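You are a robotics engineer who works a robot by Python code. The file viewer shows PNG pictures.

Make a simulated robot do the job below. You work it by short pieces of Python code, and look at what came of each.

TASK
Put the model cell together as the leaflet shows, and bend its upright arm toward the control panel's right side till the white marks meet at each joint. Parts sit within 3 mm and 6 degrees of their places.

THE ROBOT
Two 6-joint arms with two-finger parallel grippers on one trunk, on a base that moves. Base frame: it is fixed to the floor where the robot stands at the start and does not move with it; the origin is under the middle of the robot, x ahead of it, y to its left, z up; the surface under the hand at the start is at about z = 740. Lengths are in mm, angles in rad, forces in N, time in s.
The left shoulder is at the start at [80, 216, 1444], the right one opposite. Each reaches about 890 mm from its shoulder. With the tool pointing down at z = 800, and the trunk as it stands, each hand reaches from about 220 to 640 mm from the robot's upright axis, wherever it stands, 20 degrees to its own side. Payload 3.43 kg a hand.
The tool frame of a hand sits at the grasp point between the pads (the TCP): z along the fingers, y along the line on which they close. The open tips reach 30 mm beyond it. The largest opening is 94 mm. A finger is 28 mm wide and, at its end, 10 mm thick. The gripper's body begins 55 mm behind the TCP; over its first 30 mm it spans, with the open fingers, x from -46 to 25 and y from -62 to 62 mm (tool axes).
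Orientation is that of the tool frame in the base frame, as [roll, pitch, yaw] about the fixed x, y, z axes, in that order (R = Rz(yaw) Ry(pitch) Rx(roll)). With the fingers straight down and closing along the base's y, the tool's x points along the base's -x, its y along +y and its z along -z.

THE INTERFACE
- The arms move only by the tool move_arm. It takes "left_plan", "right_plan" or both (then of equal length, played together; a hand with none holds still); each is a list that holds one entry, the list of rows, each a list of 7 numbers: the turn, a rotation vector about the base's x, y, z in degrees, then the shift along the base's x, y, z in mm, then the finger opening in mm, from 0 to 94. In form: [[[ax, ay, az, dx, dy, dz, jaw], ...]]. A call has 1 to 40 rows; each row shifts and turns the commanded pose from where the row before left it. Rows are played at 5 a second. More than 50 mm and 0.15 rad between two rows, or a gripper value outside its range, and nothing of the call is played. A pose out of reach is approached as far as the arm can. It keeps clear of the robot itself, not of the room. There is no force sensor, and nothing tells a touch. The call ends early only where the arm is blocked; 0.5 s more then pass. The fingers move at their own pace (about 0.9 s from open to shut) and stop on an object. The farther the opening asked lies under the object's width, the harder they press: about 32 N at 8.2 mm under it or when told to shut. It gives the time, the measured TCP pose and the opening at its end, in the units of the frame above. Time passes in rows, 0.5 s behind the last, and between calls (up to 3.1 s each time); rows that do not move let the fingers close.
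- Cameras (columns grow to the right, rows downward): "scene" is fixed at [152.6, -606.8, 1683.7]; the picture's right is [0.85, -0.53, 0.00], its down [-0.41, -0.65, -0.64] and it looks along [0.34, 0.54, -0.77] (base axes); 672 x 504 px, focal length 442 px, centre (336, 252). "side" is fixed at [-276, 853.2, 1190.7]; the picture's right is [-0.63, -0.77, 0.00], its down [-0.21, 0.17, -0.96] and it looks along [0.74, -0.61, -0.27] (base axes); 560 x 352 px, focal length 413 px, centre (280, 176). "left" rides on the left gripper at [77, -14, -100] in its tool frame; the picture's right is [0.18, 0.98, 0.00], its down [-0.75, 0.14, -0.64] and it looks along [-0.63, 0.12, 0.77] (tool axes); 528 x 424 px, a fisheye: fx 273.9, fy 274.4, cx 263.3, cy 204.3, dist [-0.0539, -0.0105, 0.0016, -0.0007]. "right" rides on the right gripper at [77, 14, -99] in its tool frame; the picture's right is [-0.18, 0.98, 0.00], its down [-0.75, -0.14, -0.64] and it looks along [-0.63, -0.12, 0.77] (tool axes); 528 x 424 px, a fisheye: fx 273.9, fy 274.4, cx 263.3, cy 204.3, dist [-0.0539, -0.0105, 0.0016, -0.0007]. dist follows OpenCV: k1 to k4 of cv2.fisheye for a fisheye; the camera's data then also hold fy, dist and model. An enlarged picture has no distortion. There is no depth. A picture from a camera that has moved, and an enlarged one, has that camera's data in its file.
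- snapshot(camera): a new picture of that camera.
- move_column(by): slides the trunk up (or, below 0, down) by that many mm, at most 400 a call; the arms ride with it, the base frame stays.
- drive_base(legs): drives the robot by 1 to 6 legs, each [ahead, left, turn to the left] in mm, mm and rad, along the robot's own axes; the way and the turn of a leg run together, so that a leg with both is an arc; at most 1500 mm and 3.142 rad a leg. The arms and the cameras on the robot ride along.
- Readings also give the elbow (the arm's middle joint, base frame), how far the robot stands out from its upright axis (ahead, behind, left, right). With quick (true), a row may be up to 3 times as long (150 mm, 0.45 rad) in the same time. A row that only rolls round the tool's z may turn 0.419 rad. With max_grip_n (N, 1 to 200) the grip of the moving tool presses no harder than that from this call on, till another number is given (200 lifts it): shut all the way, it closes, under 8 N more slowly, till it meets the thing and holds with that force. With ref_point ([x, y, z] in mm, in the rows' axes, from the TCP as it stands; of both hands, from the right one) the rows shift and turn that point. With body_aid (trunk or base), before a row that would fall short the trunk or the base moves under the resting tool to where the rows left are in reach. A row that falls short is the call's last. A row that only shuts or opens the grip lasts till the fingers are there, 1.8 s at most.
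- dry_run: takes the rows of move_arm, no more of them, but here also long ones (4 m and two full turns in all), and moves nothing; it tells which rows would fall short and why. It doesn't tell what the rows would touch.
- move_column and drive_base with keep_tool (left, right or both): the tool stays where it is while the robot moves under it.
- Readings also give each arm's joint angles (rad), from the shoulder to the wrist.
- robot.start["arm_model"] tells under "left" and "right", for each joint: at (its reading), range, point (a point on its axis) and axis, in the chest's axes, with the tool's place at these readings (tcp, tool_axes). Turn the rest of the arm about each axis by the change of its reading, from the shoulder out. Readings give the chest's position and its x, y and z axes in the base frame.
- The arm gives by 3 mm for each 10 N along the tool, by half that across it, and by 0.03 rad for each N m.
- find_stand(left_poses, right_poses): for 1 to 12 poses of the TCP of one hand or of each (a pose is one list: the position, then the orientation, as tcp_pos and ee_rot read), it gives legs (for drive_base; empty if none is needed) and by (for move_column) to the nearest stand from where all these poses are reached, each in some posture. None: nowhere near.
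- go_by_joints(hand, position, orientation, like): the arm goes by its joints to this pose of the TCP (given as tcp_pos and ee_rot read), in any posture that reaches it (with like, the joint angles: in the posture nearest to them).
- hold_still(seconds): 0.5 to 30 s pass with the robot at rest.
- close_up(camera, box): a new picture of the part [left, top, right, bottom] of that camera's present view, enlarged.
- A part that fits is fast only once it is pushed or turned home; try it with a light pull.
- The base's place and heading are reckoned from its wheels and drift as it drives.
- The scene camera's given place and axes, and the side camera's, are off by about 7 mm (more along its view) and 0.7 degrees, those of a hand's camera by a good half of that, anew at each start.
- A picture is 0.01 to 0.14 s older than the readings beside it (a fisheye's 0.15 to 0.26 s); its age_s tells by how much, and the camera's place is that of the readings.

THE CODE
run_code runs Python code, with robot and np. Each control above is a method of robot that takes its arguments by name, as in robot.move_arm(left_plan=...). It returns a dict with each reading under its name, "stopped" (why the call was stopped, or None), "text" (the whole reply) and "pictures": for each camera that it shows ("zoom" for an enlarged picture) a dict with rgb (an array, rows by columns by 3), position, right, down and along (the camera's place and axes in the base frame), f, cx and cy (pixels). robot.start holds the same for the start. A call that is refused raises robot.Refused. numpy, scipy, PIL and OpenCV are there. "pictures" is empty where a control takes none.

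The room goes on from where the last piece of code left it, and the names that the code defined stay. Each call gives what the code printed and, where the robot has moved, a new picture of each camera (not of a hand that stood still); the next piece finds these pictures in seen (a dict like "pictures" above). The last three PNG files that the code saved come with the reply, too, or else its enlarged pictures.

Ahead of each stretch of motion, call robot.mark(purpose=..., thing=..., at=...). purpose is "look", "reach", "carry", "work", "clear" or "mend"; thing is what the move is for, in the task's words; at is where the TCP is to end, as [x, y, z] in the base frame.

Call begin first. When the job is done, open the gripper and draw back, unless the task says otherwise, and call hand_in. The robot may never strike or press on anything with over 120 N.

Request:
begin()

```text
The code runs in /workdir/runs/start0.
time_s: 0.0
left_tcp_pos: [516.2, 376.9, 999.8]
left_ee_rot: [3.14, -0.001, -3.14]
left_finger_gap: 93.9
left_joint angles: [0.351, 0.346, 0.0, 1.627, 0.0, -1.972, -0.351]
left_elbow: [225.6, 271.6, 1116.4]
right_tcp_pos: [619.9, -141.6, 999.3]
right_ee_rot: [-3.141, 0.001, -3.141]
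right_finger_gap: 94.3
right_joint angles: [-0.134, 0.572, 0.0, 1.258, 0.0, -1.831, 0.134]
right_elbow: [306.5, -184.4, 1157.4]
trunk travel left (down, up): [-775.0, 65.0]
robot x, y, heading: [-0.5, -0.2, -0.003]
stands out: [665.0, 332.0, 437.0, 304.0]
chest position: [0.2, 0.7, 1443.7]
chest axes: [[1.0, 0.0, -0.0003], [0.0, 1.0, -0.0001], [0.0003, 0.0001, 1.0]]
at 0 s; pictures: scene, right, left, side
```

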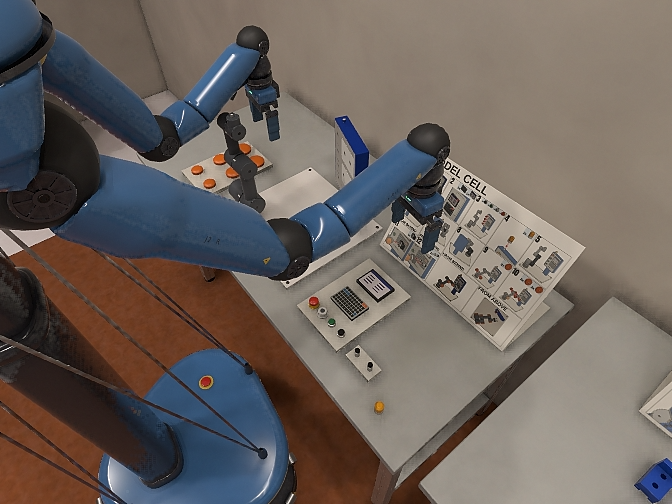

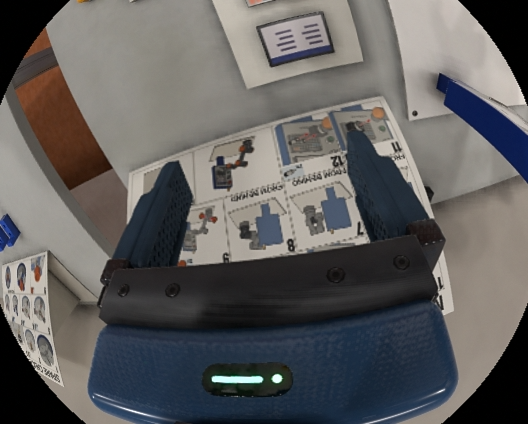

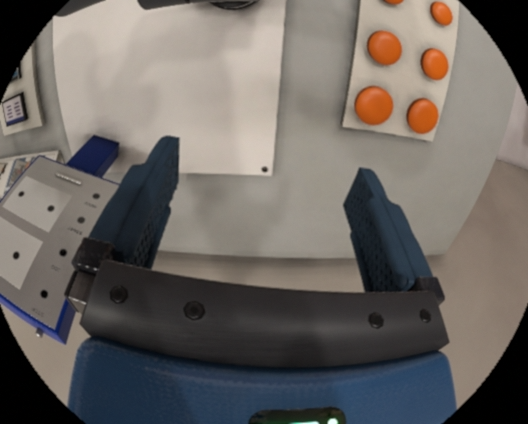

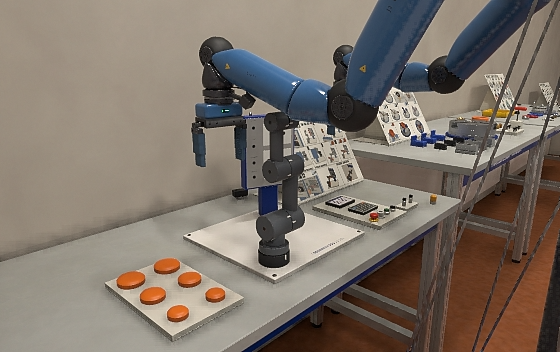

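```python
from PIL import Image
import cv2
def save(p,name): Image.fromarray(p['rgb']).save(name)
print(robot.start.keys())
print(robot.start['arm_model'])
r=robot.close_up(camera='scene',box=[380,150,600,360]); p=r['pictures']['zoom']; print(p['rgb'].shape,{k:v for k,v in p.items() if k!='rgb'}); save(p,'a.png')
r=robot.close_up(camera='scene',box=[280,250,430,430]); save(r['pictures']['zoom'],'b.png')
r=robot.close_up(camera='side',box=[200,90,400,290]); save(r['pictures']['zoom'],'c.png')
```

```text
dict_keys(['stopped', 'text', 'time_s', 'left_tcp_pos', 'left_ee_rot', 'left_finger_gap', 'left_joint angles', 'left_elbow', 'right_tcp_pos', 'right_ee_rot', 'right_finger_gap', 'right_joint angles', 'right_elbow', 'trunk travel left (down, up)', 'robot x, y, heading', 'stands out', 'chest position', 'chest axes', 'pictures', 'arm_model'])
{'left': {'at': [0.35151, 0.34488, 0.0, 1.62734, 0.0, -1.97205, -0.35151], 'range': [[-1.8675, 1.8675], [-1.15192, 2.16421], [0.0, 0.0], [0.03491, 2.56563], [-2.86234, 2.86234], [-2.00713, 2.00713], [-3.00197, 3.00197]], 'point': [[79.6, 215.6, 102.1], [79.6, 215.6, 0.2], [114.1, 228.2, -102.1], [227.4, 269.7, -328.3], [328.8, 306.9, -322.7], [515.4, 375.4, -238.2], [515.5, 375.4, -308.2]], 'axis': [[-0.0003, -0.0001, 1.0], [0.3443, -0.9389, 0.0], [0.0, 0.0, 0.0], [0.3443, -0.9389, 0.0], [-0.8642, -0.3169, -0.3909], [0.3443, -0.9389, 0.0], [-0.0003, -0.0001, 1.0]], 'slides': [False, False, False, False, False, False, False], 'tcp': [515.5, 375.4, -443.2], 'tool_axes': [[-1.0, 0.0, -0.0003], [0.0, 1.0, 0.0001], [0.0003, 0.0001, -1.0]]}, 'right': {'at': [-0.13509, 0.57264, 0.0, 1.25803, 0.0, -1.83085, 0.13509], 'range': [[-1.8675, 1.8675], [-1.15192, 2.16421], [0.0, 0.0], [0.03491, 2.56563], [-2.86234, 2.86234], [-2.00713, 2.00713], [-3.00197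, 3.00197]], 'point': [[79.6, -215.7, 102.1], [79.6, -215.7, 0.2], [138.0, -207.8, -91.1], [305.1, -185.0, -284.3], [411.9, -170.5, -293.9], [618.6, -142.4, -238.3], [618.6, -142.4, -308.3]], 'axis': [[0.0003, 0.0001, -1.0], [0.1347, -0.9909, 0.0], [0.0, 0.0, 0.0], [0.1347, -0.9909, 0.0], [0.9575, 0.1302, 0.2573], [0.1347, -0.9909, 0.0001], [0.0002, 0.0, -1.0]], 'slides': [False, False, False, False, False, False, False], 'tcp': [618.7, -142.4, -443.3], 'tool_axes': [[-1.0, 0.0, -0.0002], [0.0, 1.0, 0.0], [0.0002, 0.0, -1.0]]}}
(504, 672, 3) {'position': array([ 152.6, -606.8, 1683.7]), 'right': array([ 0.8498, -0.5272,  0.    ]), 'down': array([-0.4056, -0.6538, -0.6388]), 'along': array([ 0.3368,  0.5429, -0.7694]), 'f': 1060.2, 'cx': -33.6, 'cy': 244.8, 'age_s': 0.034}
at 0 s; pictures: a.png, b.png, c.png
```

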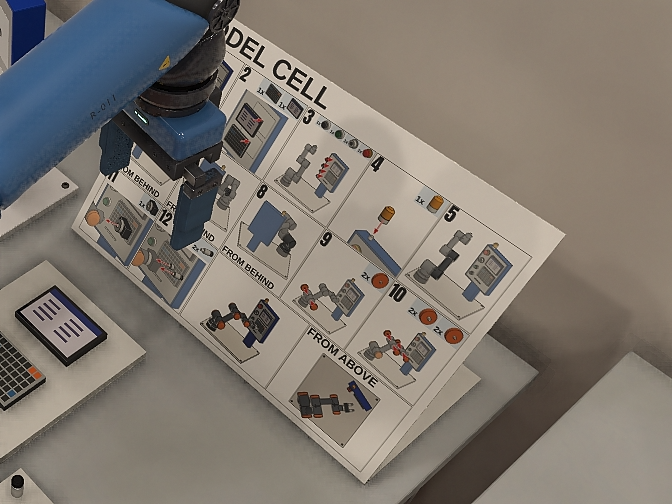

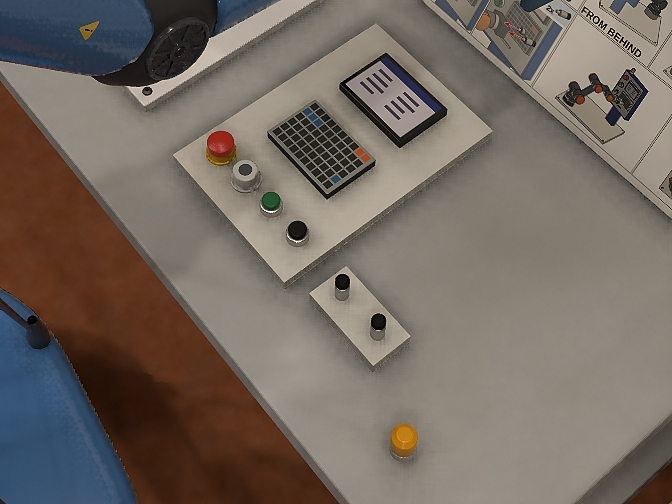

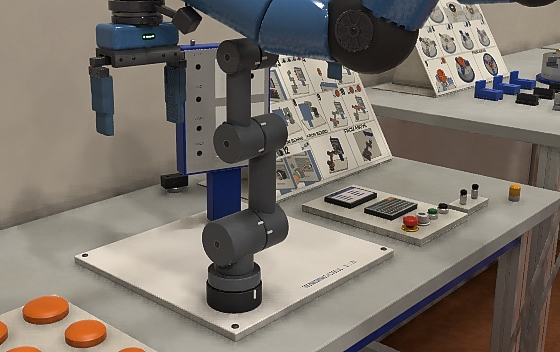

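```python
def zoom(cam,box,name=None,scale=1):
    r=robot.close_up(camera=cam,box=[int(b) for b in box]); p=r['pictures']['zoom']
    if name:
        im=Image.fromarray(p['rgb'])
        if scale!=1: im=im.resize((int(im.width*scale),int(im.height*scale)),Image.LANCZOS)
        im.save(name)
    return p
p=zoom('scene',[440,170,552,254],'a.png',1.5)
p=zoom('scene',[460,220,572,304],'b.png',1.5)
p=zoom('scene',[420,260,532,344],'c.png',1.5)
```

```text
at 0 s; pictures: a.png, b.png, c.png
```

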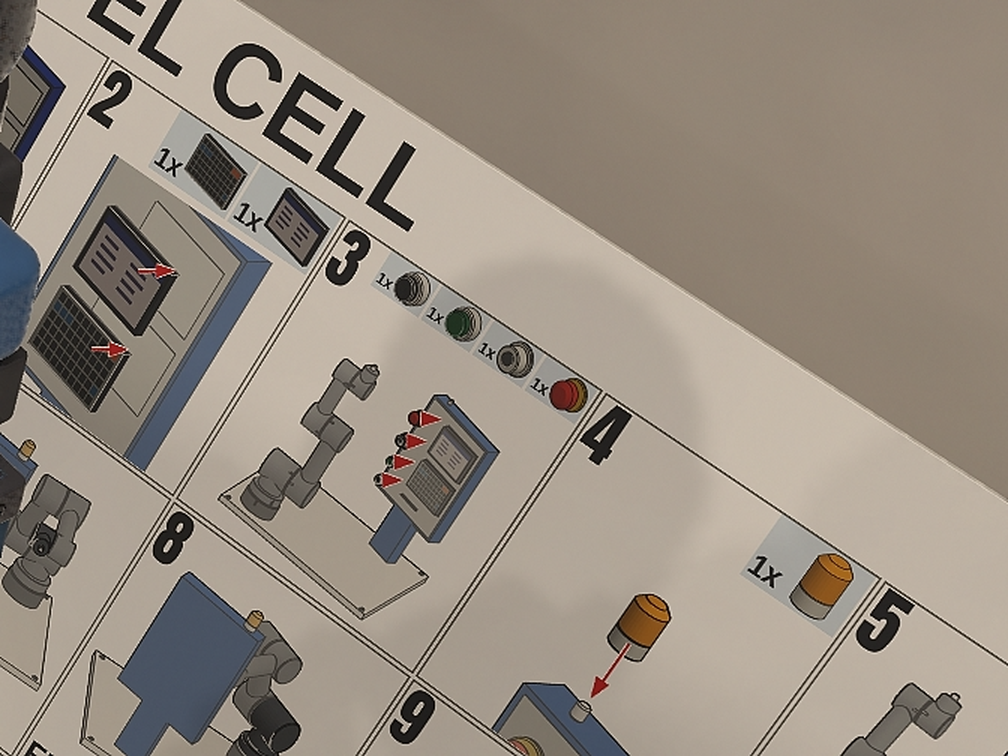

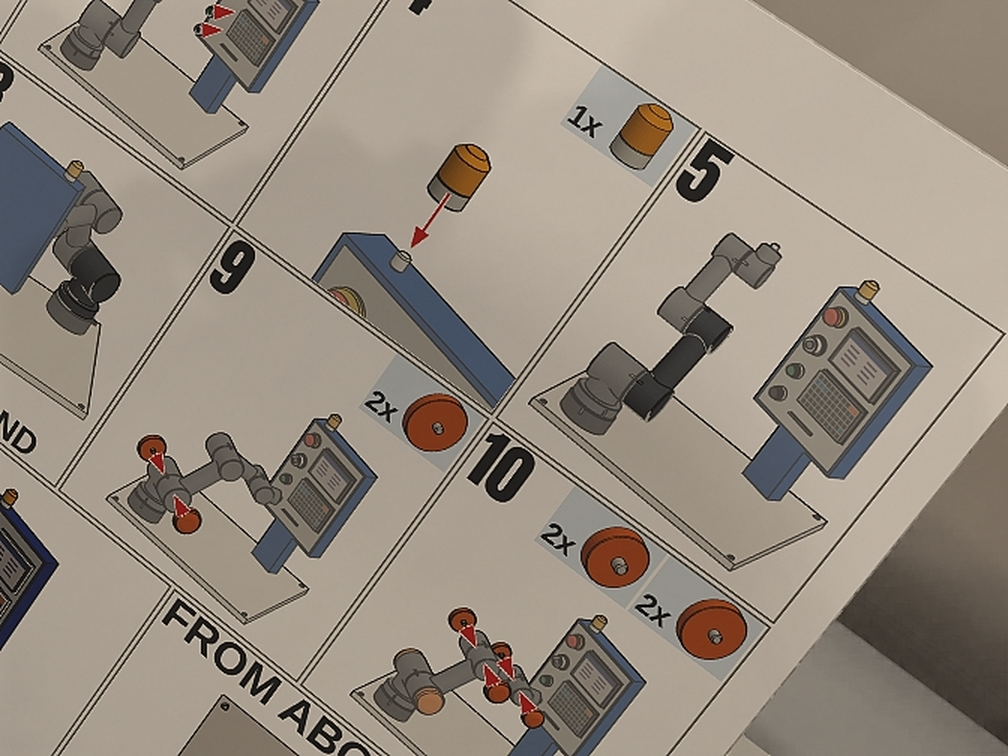

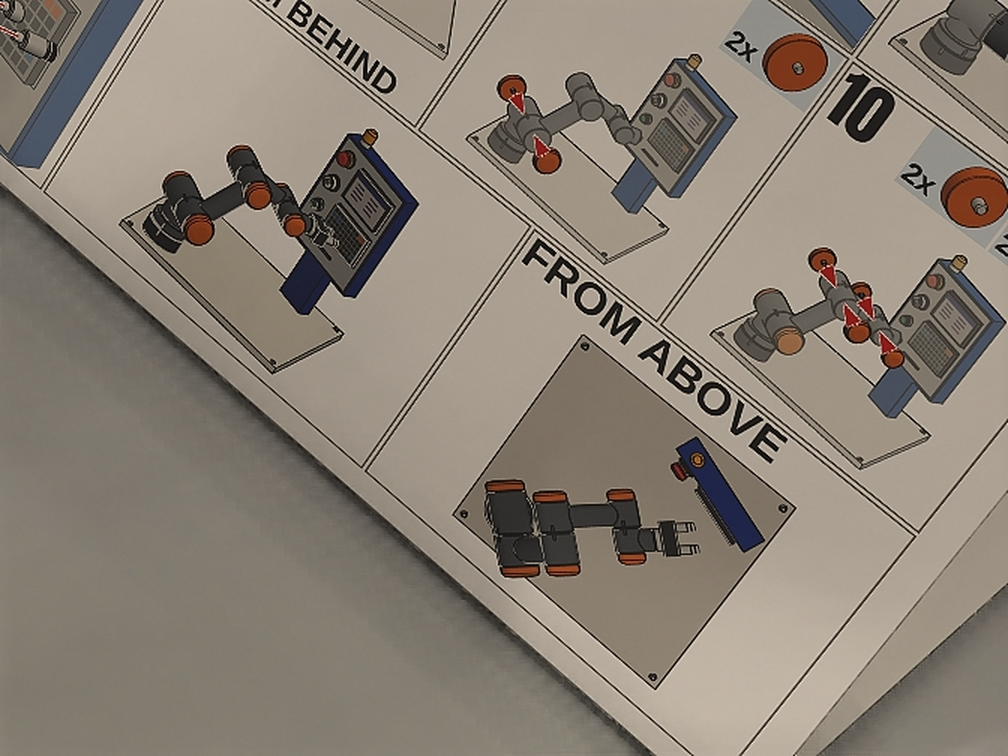

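```python
p=zoom('scene',[375,200,487,284],'a.png',1.5)
p=zoom('right',[260,90,400,200]); Image.fromarray(p['rgb'][::-1,::-1]).resize((1056,848),Image.LANCZOS).save('b.png')
p=zoom('right',[170,160,370,280]); Image.fromarray(p['rgb'][::-1,::-1]).resize((1056,848),Image.LANCZOS).save('c.png')
```

```text
at 0 s; pictures: a.png, b.png, c.png
```

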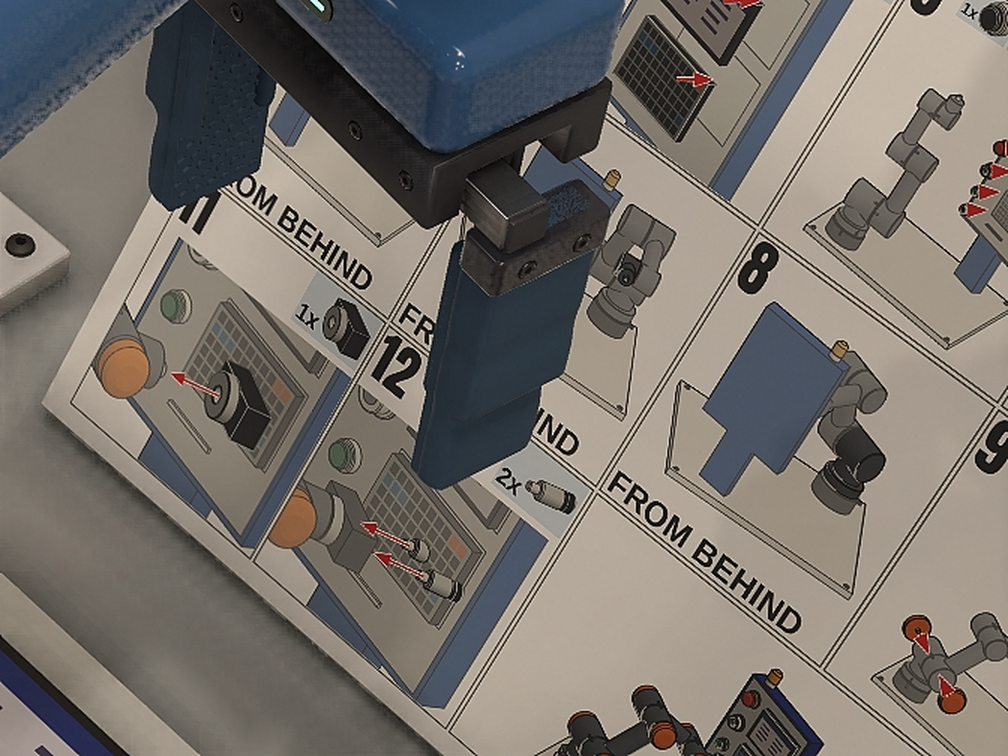

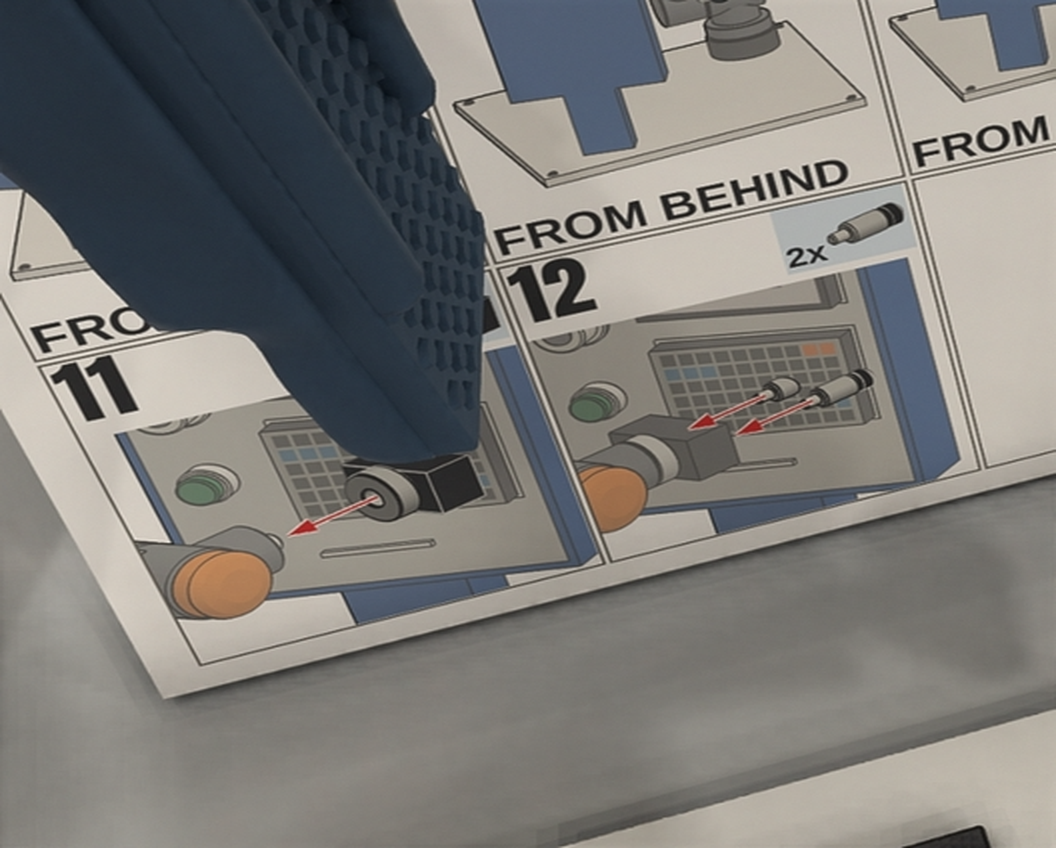

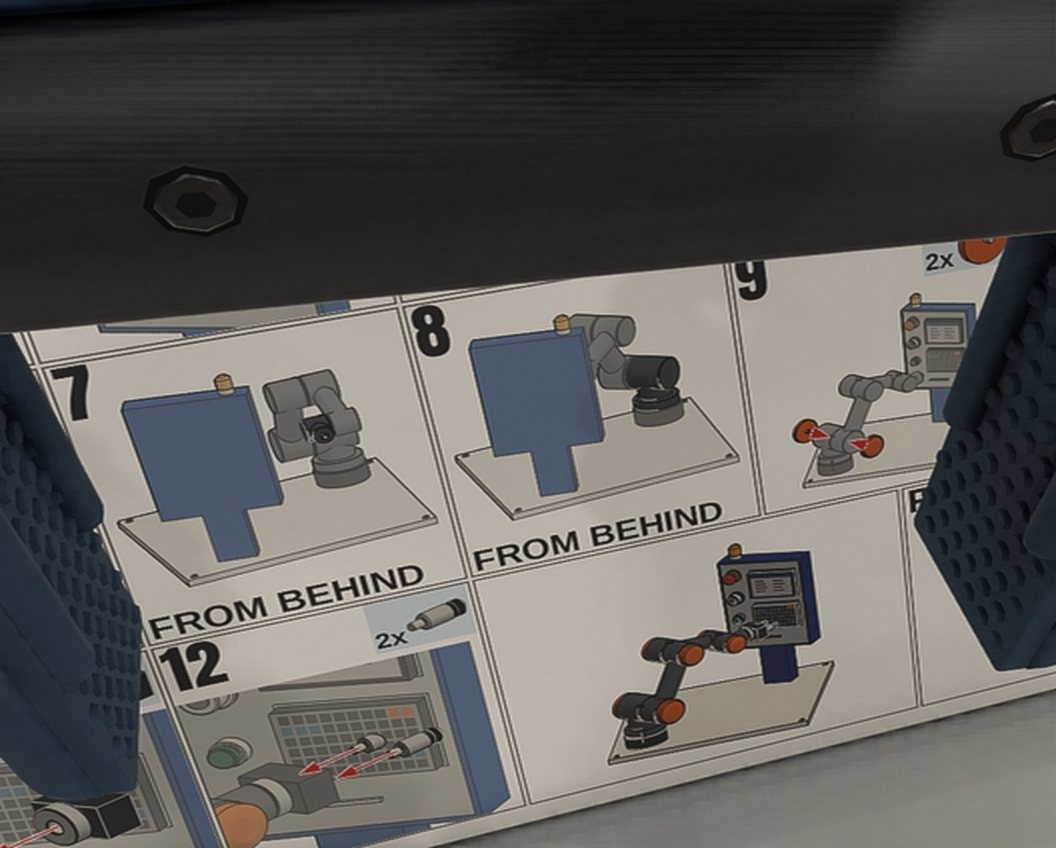

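```python
p=zoom('side',[280,105,373,164],'a.png',2)
p=zoom('side',[225,105,318,164+0],'b.png',2)
p=zoom('side',[225,150,318,209],'c.png',2)
```

```text
at 0 s; pictures: a.png, b.png, c.png
```

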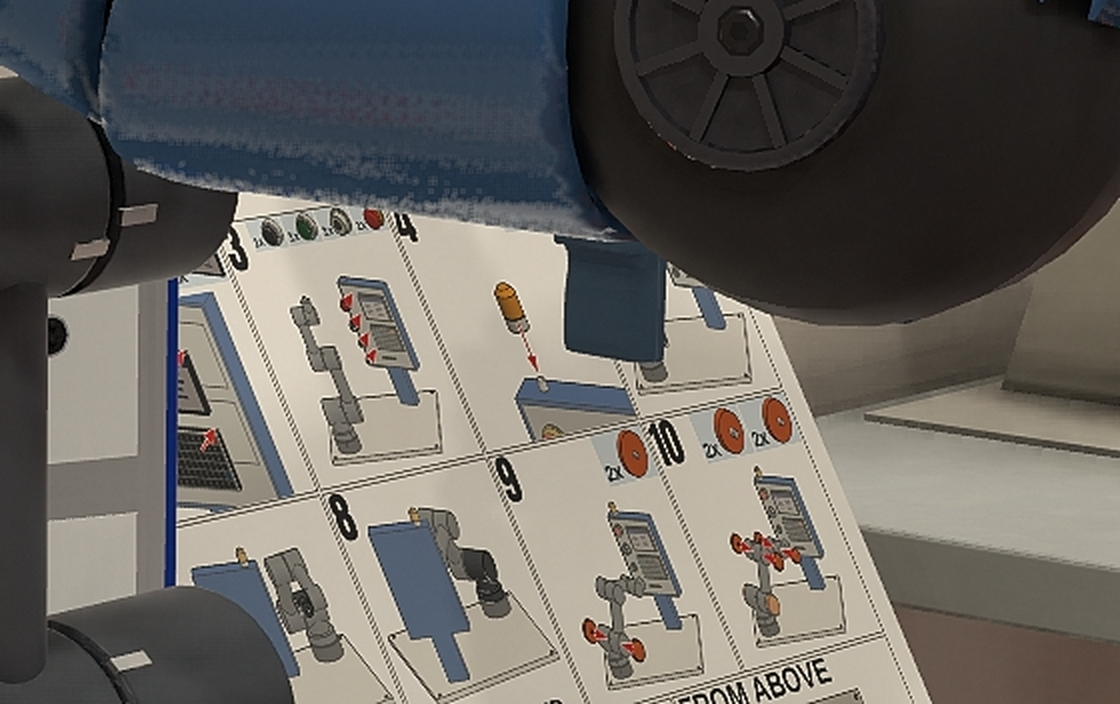

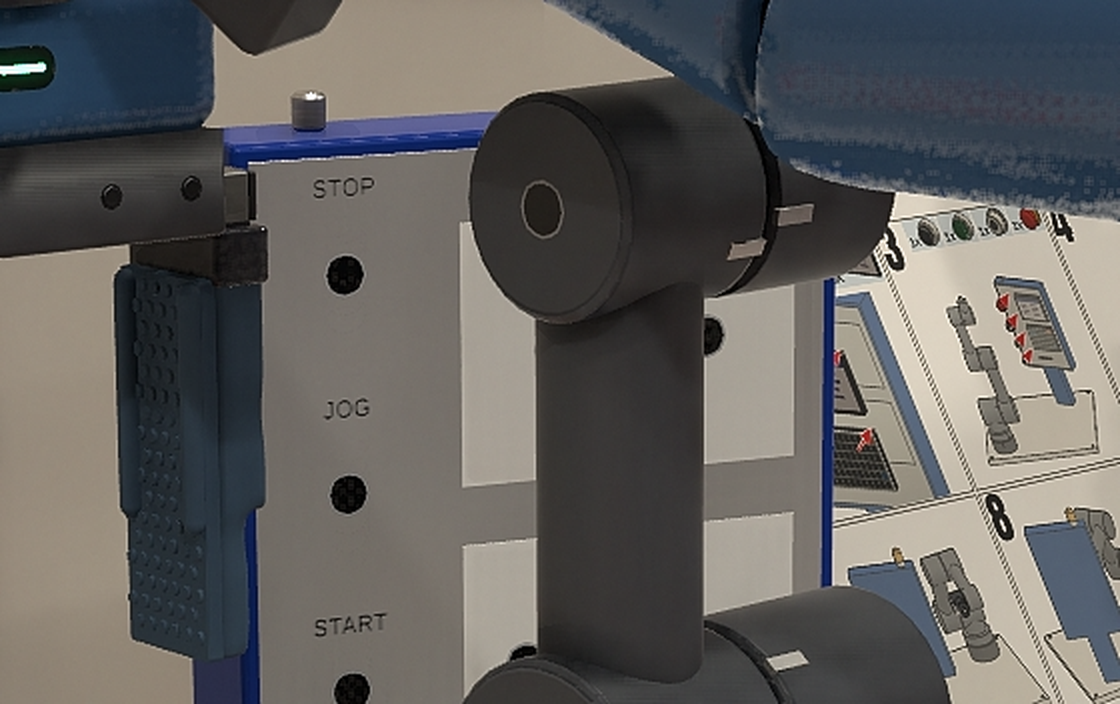

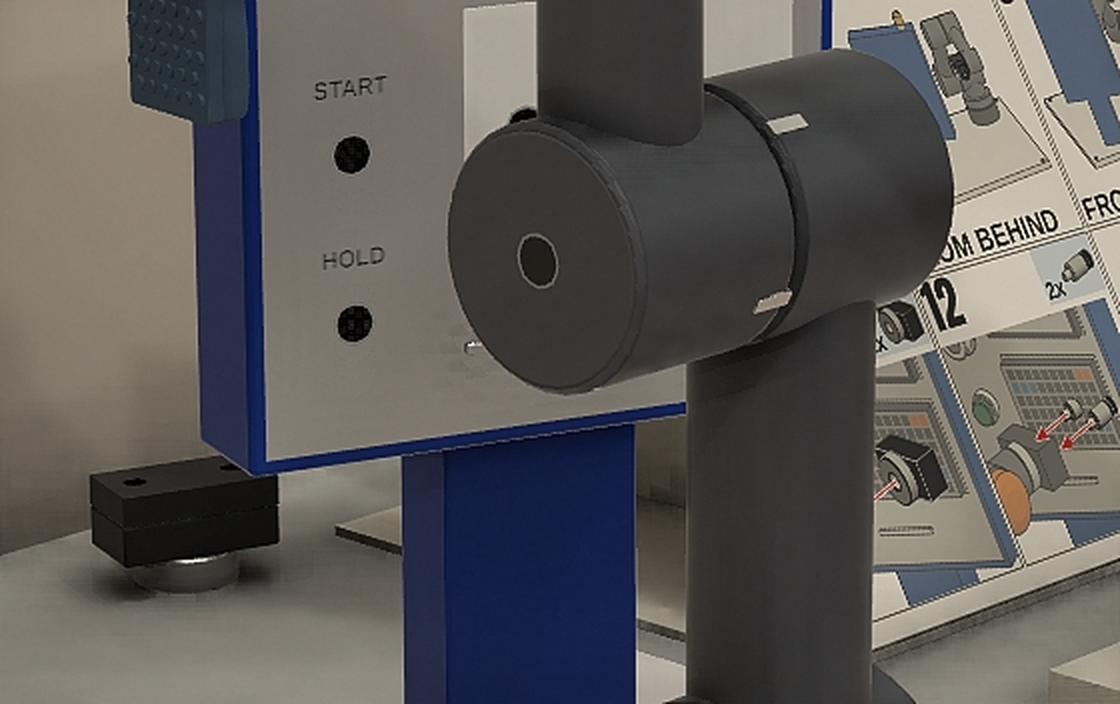

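```python
p=zoom('scene',[170,100,300,215],'a.png',1.5)
p=zoom('scene',[290,100,402,200],'b.png',1.5)
p=zoom('left',[0,130,170,350],'c.png',1.8)
```

```text
at 0 s; pictures: a.png, b.png, c.png
```

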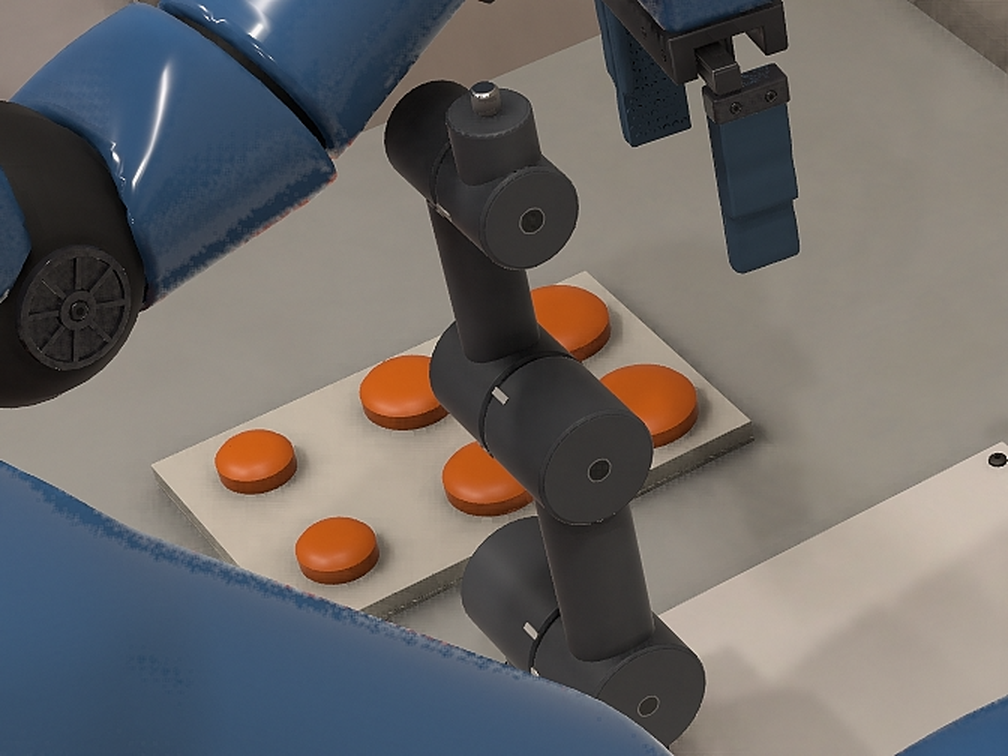

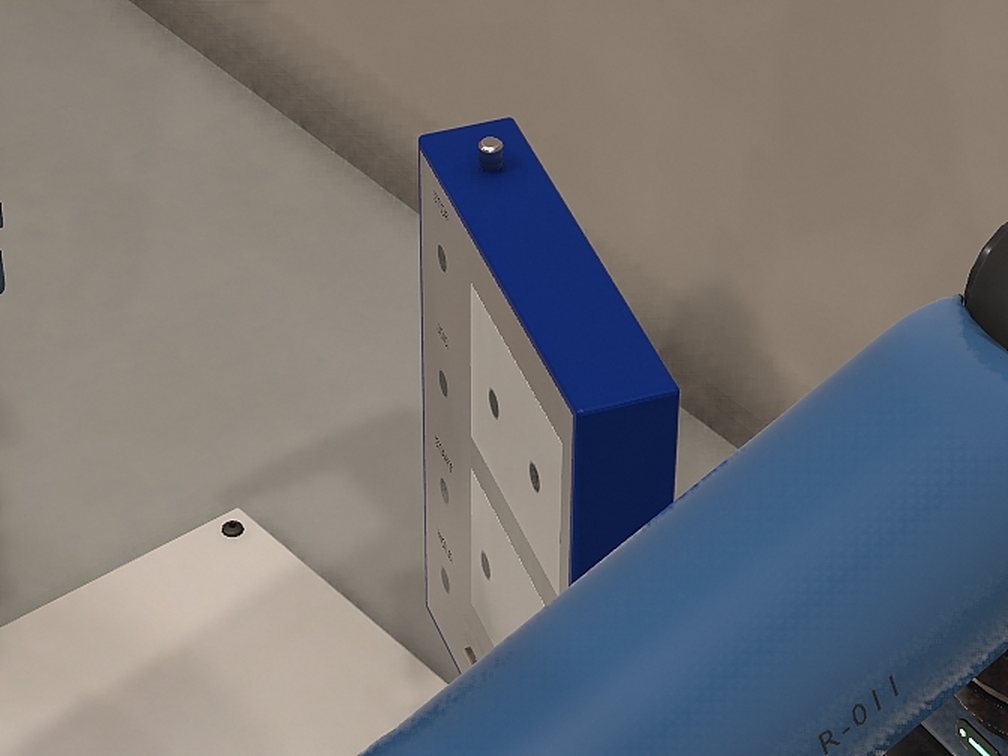

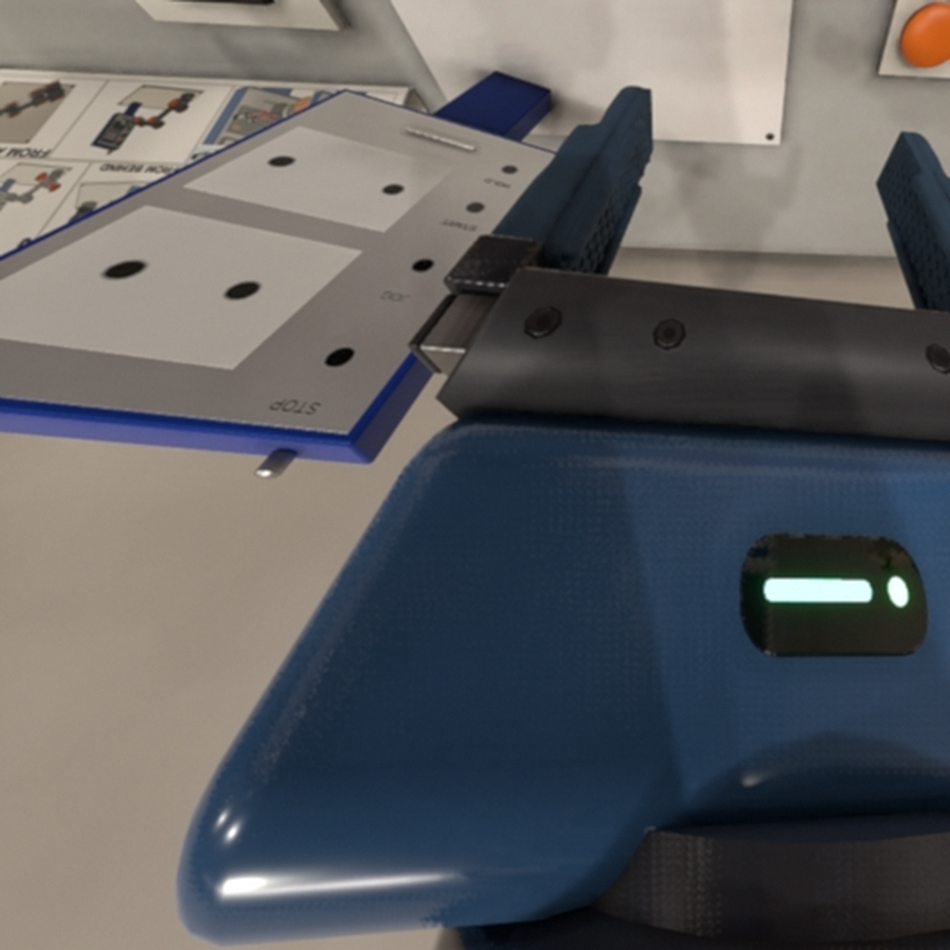

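```python
from scipy.spatial.transform import Rotation as Rot
from PIL import ImageDraw
import pickle, copy
np.set_printoptions(precision=2,suppress=True,linewidth=150)
state=dict(robot.start)
def upd(r):
    for k,v in r.items():
        if k not in('pictures',): state[k]=v
    return r
def pose(h):
    return np.array(state[h+'_tcp_pos'],float), Rot.from_euler('xyz',state[h+'_ee_rot']).as_matrix()
PICS={}
def Z(cam,box,key,scale=1.5,grid=False,show=True):
    r=robot.close_up(camera=cam,box=[int(round(b)) for b in box]); p=dict(r['pictures']['zoom']); p['cam']=cam
    if cam in('left','right'): p['tool']=pose(cam)
    p['scale']=scale
    PICS[key]=p
    if show: showp(key,grid=grid)
    return p
def showp(key,grid=False,pts=None,gamma=1.0,name=None):
    p=PICS[key]; s=p['scale']
    a=p['rgb']
    if gamma!=1: a=(255*(a/255.)**gamma).astype(np.uint8)
    im=Image.fromarray(a); im=im.resize((int(im.width*s),int(im.height*s)),Image.LANCZOS)
    d=ImageDraw.Draw(im)
    if pts is not None:
        for q in pts:
            u,v=q[0]*s+(s-1)/2,q[1]*s+(s-1)/2
            d.line([u-5,v,u+5,v],fill=(0,255,0)); d.line([u,v-5,u,v+5],fill=(0,255,0))
    im.save((name or key)+'.png')
print(robot.start['pictures'].keys())
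for c,p in robot.start['pictures'].items(): print(c,{k:v for k,v in p.items() if k!='rgb'})
r=robot.close_up(camera='left',box=[0,130,170,350]); print(r.keys()); print(r['text']); print({k:v for k,v in r['pictures']['zoom'].items() if k!='rgb'})
Z('side',[170,190,390,300],'s_plate',2)
Z('side',[90,240,260,345],'s_caps',2)
Z('side',[310,180,450,240],'s_parts',2);
```

```text
dict_keys(['scene', 'right', 'left', 'side'])
scene {'position': array([ 152.6, -606.8, 1683.7]), 'right': array([ 0.85, -0.53,  0.  ]), 'down': array([-0.41, -0.65, -0.64]), 'along': array([ 0.34,  0.54, -0.77]), 'f': 441.8, 'cx': 336.0, 'cy': 252.0, 'age_s': 0.034}
right {'position': array([ 542.2, -127.8, 1098.4]), 'right': array([ 0.18,  0.98, -0.  ]), 'down': array([ 0.75, -0.14,  0.64]), 'along': array([ 0.63, -0.12, -0.77]), 'f': 273.9, 'cx': 263.3, 'cy': 204.3, 'fy': 274.4, 'dist': array([-0.05, -0.01,  0.  , -0.  ]), 'model': 'fisheye', 'age_s': 0.186}
left {'position': array([ 438.6,  360.3, 1099.3]), 'right': array([-0.18,  0.98, -0.  ]), 'down': array([0.75, 0.14, 0.64]), 'along': array([ 0.63,  0.12, -0.77]), 'f': 273.9, 'cx': 263.3, 'cy': 204.3, 'fy': 274.4, 'dist': array([-0.05, -0.01,  0.  , -0.  ]), 'model': 'fisheye', 'age_s': 0.197}
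side {'position': array([-276. ,  853.2, 1190.7]), 'right': array([-0.63, -0.77,  0.  ]), 'down': array([-0.21,  0.17, -0.96]), 'along': array([ 0.74, -0.61, -0.27]), 'f': 413.2, 'cx': 280.0, 'cy': 176.0, 'age_s': 0.044}
dict_keys(['stopped', 'text', '0.73 times; it has an f, cx and cy of its own', 'pictures'])
0.73 times; it has an f, cx and cy of its own
{'position': array([ 438.6,  360.3, 1099.3]), 'right': array([-0.18,  0.98, -0.  ]), 'down': array([0.75, 0.14, 0.64]), 'along': array([ 0.63,  0.12, -0.77]), 'f': 199.0, 'cx': 426.6, 'cy': 101.0, 'age_s': 0.197}
at 0 s; pictures: s_plate.png, s_caps.png, s_parts.png
```

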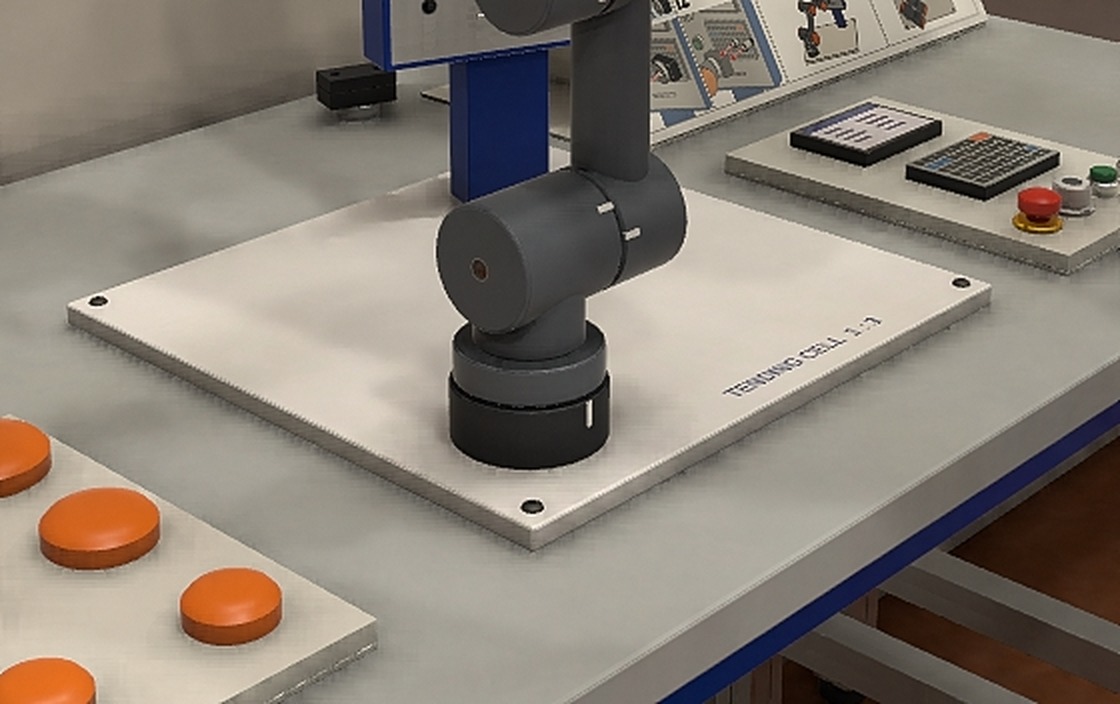

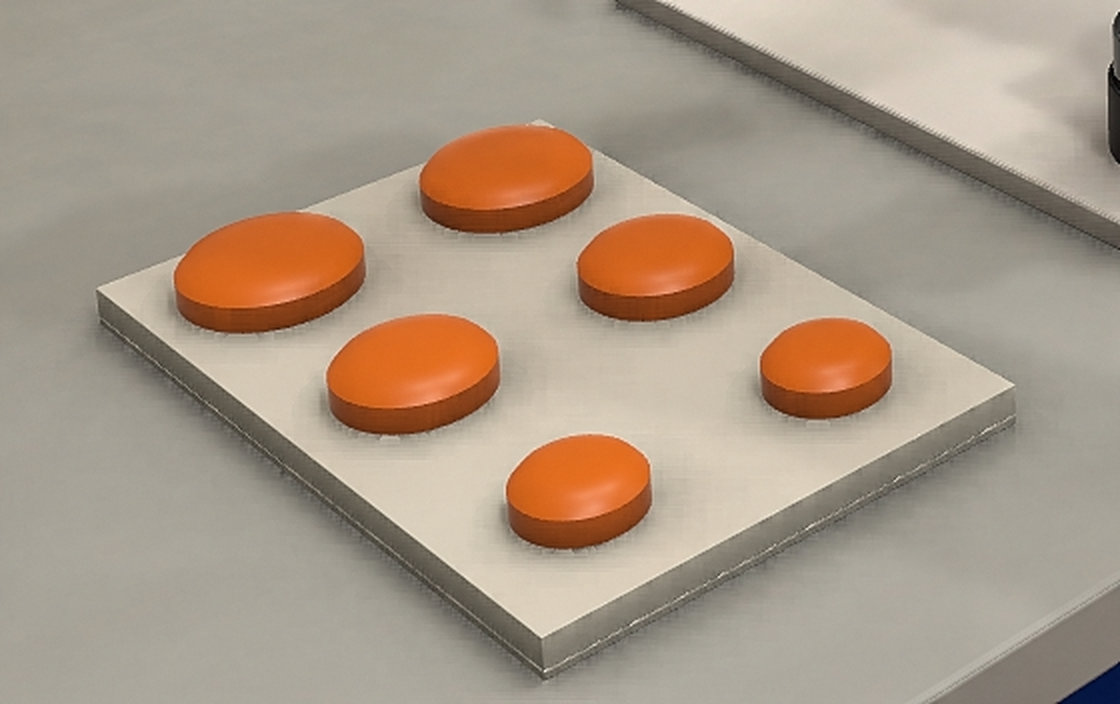

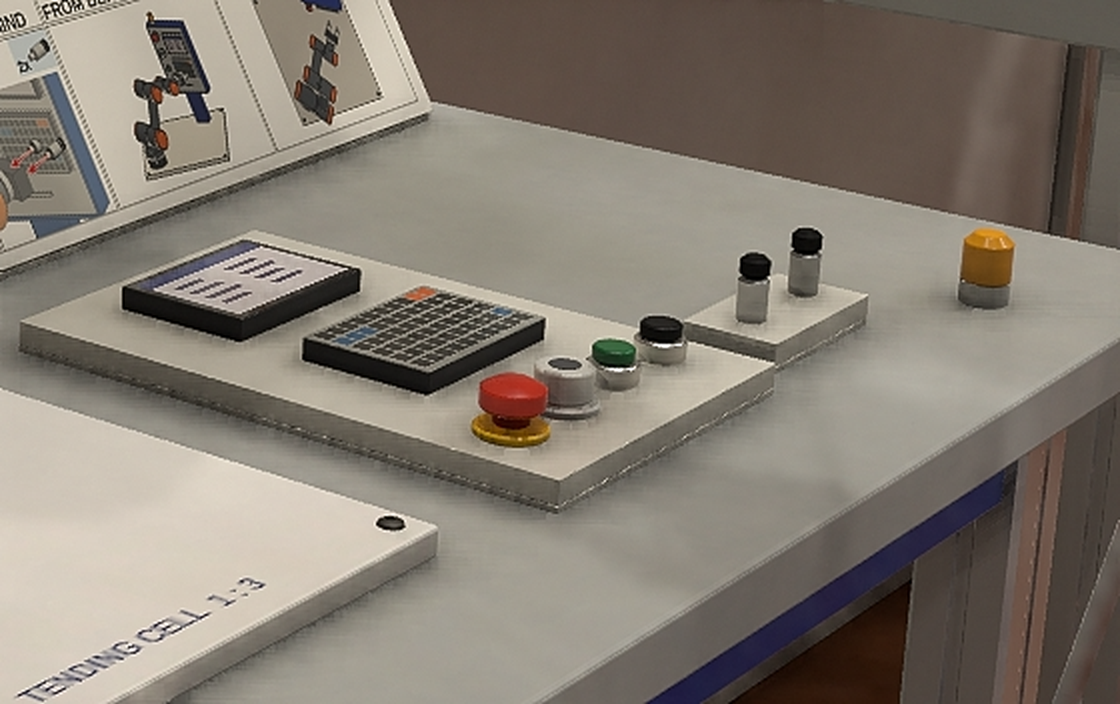

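```python
Z('scene',[290,100,402,184],'c_panel',1.5)
Z('scene',[280,250,420,355],'c_parts',1.5)
Z('scene',[310,335,422,419],'c_parts2',1.5);
```

```text
at 0 s; pictures: c_panel.png, c_parts.png, c_parts2.png
```

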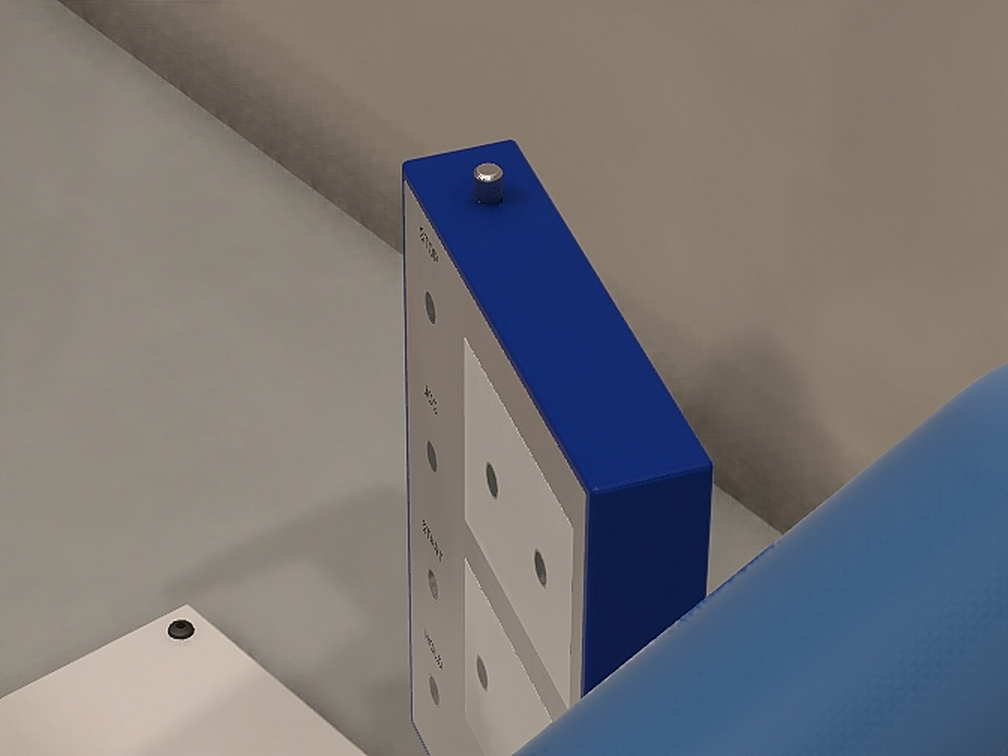

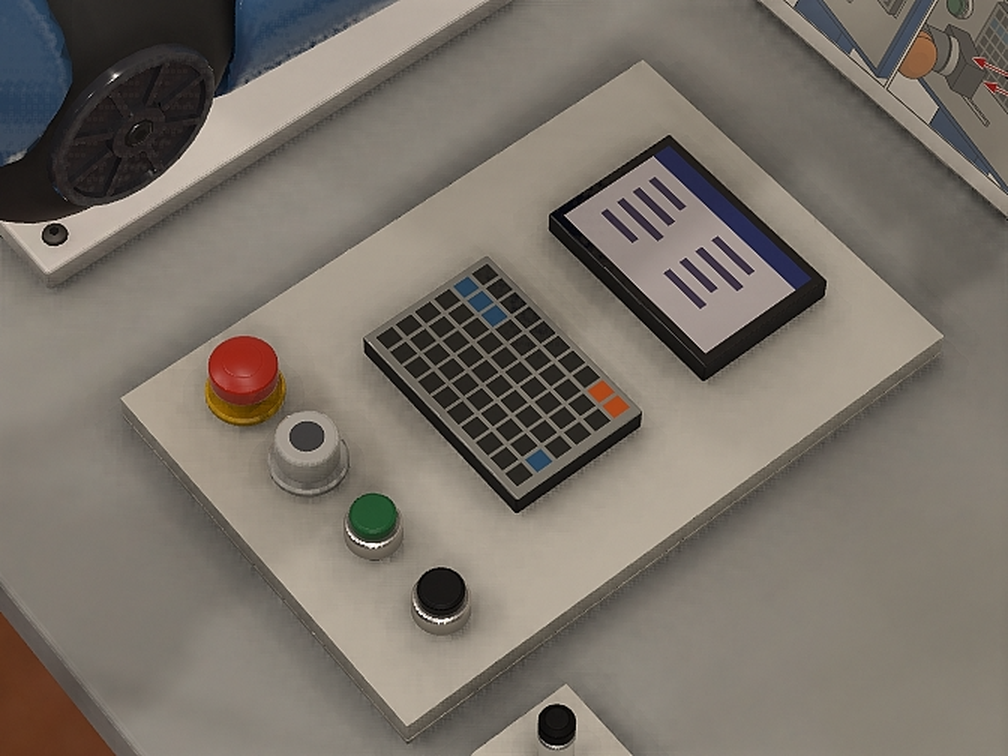

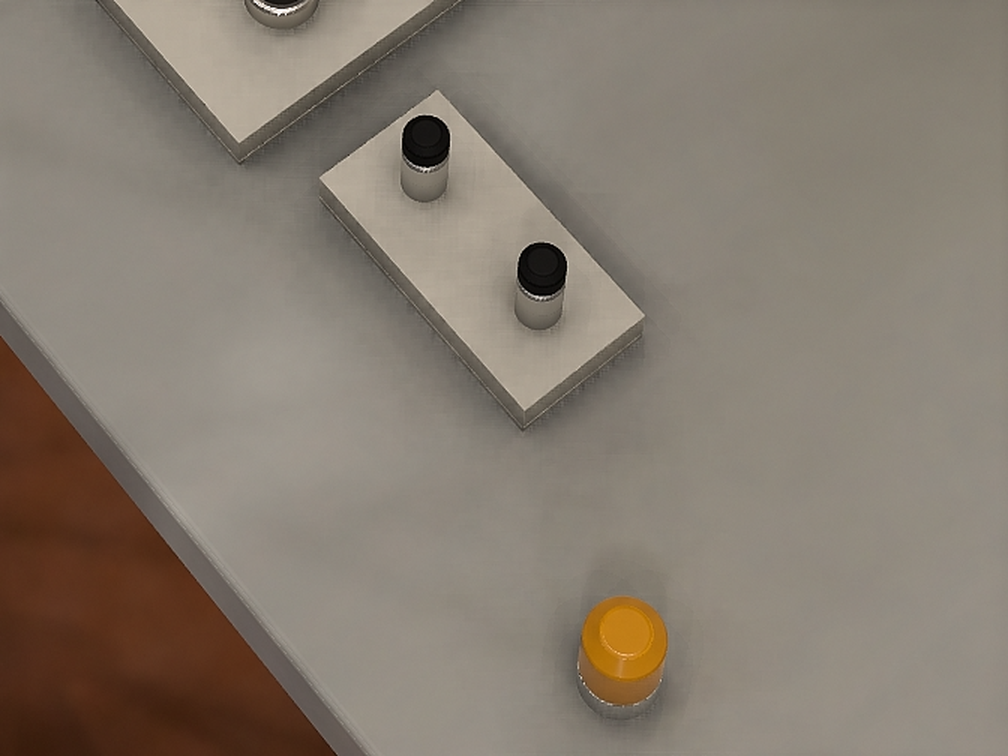

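```python
Z('right',[200,0,440,130],'r0_a',2)
Z('left',[230,0,470,190],'l0_a',2)
Z('left',[0,150,130,345],'l0_b',2);
```

```text
at 0 s; pictures: r0_a.png, l0_a.png, l0_b.png
```

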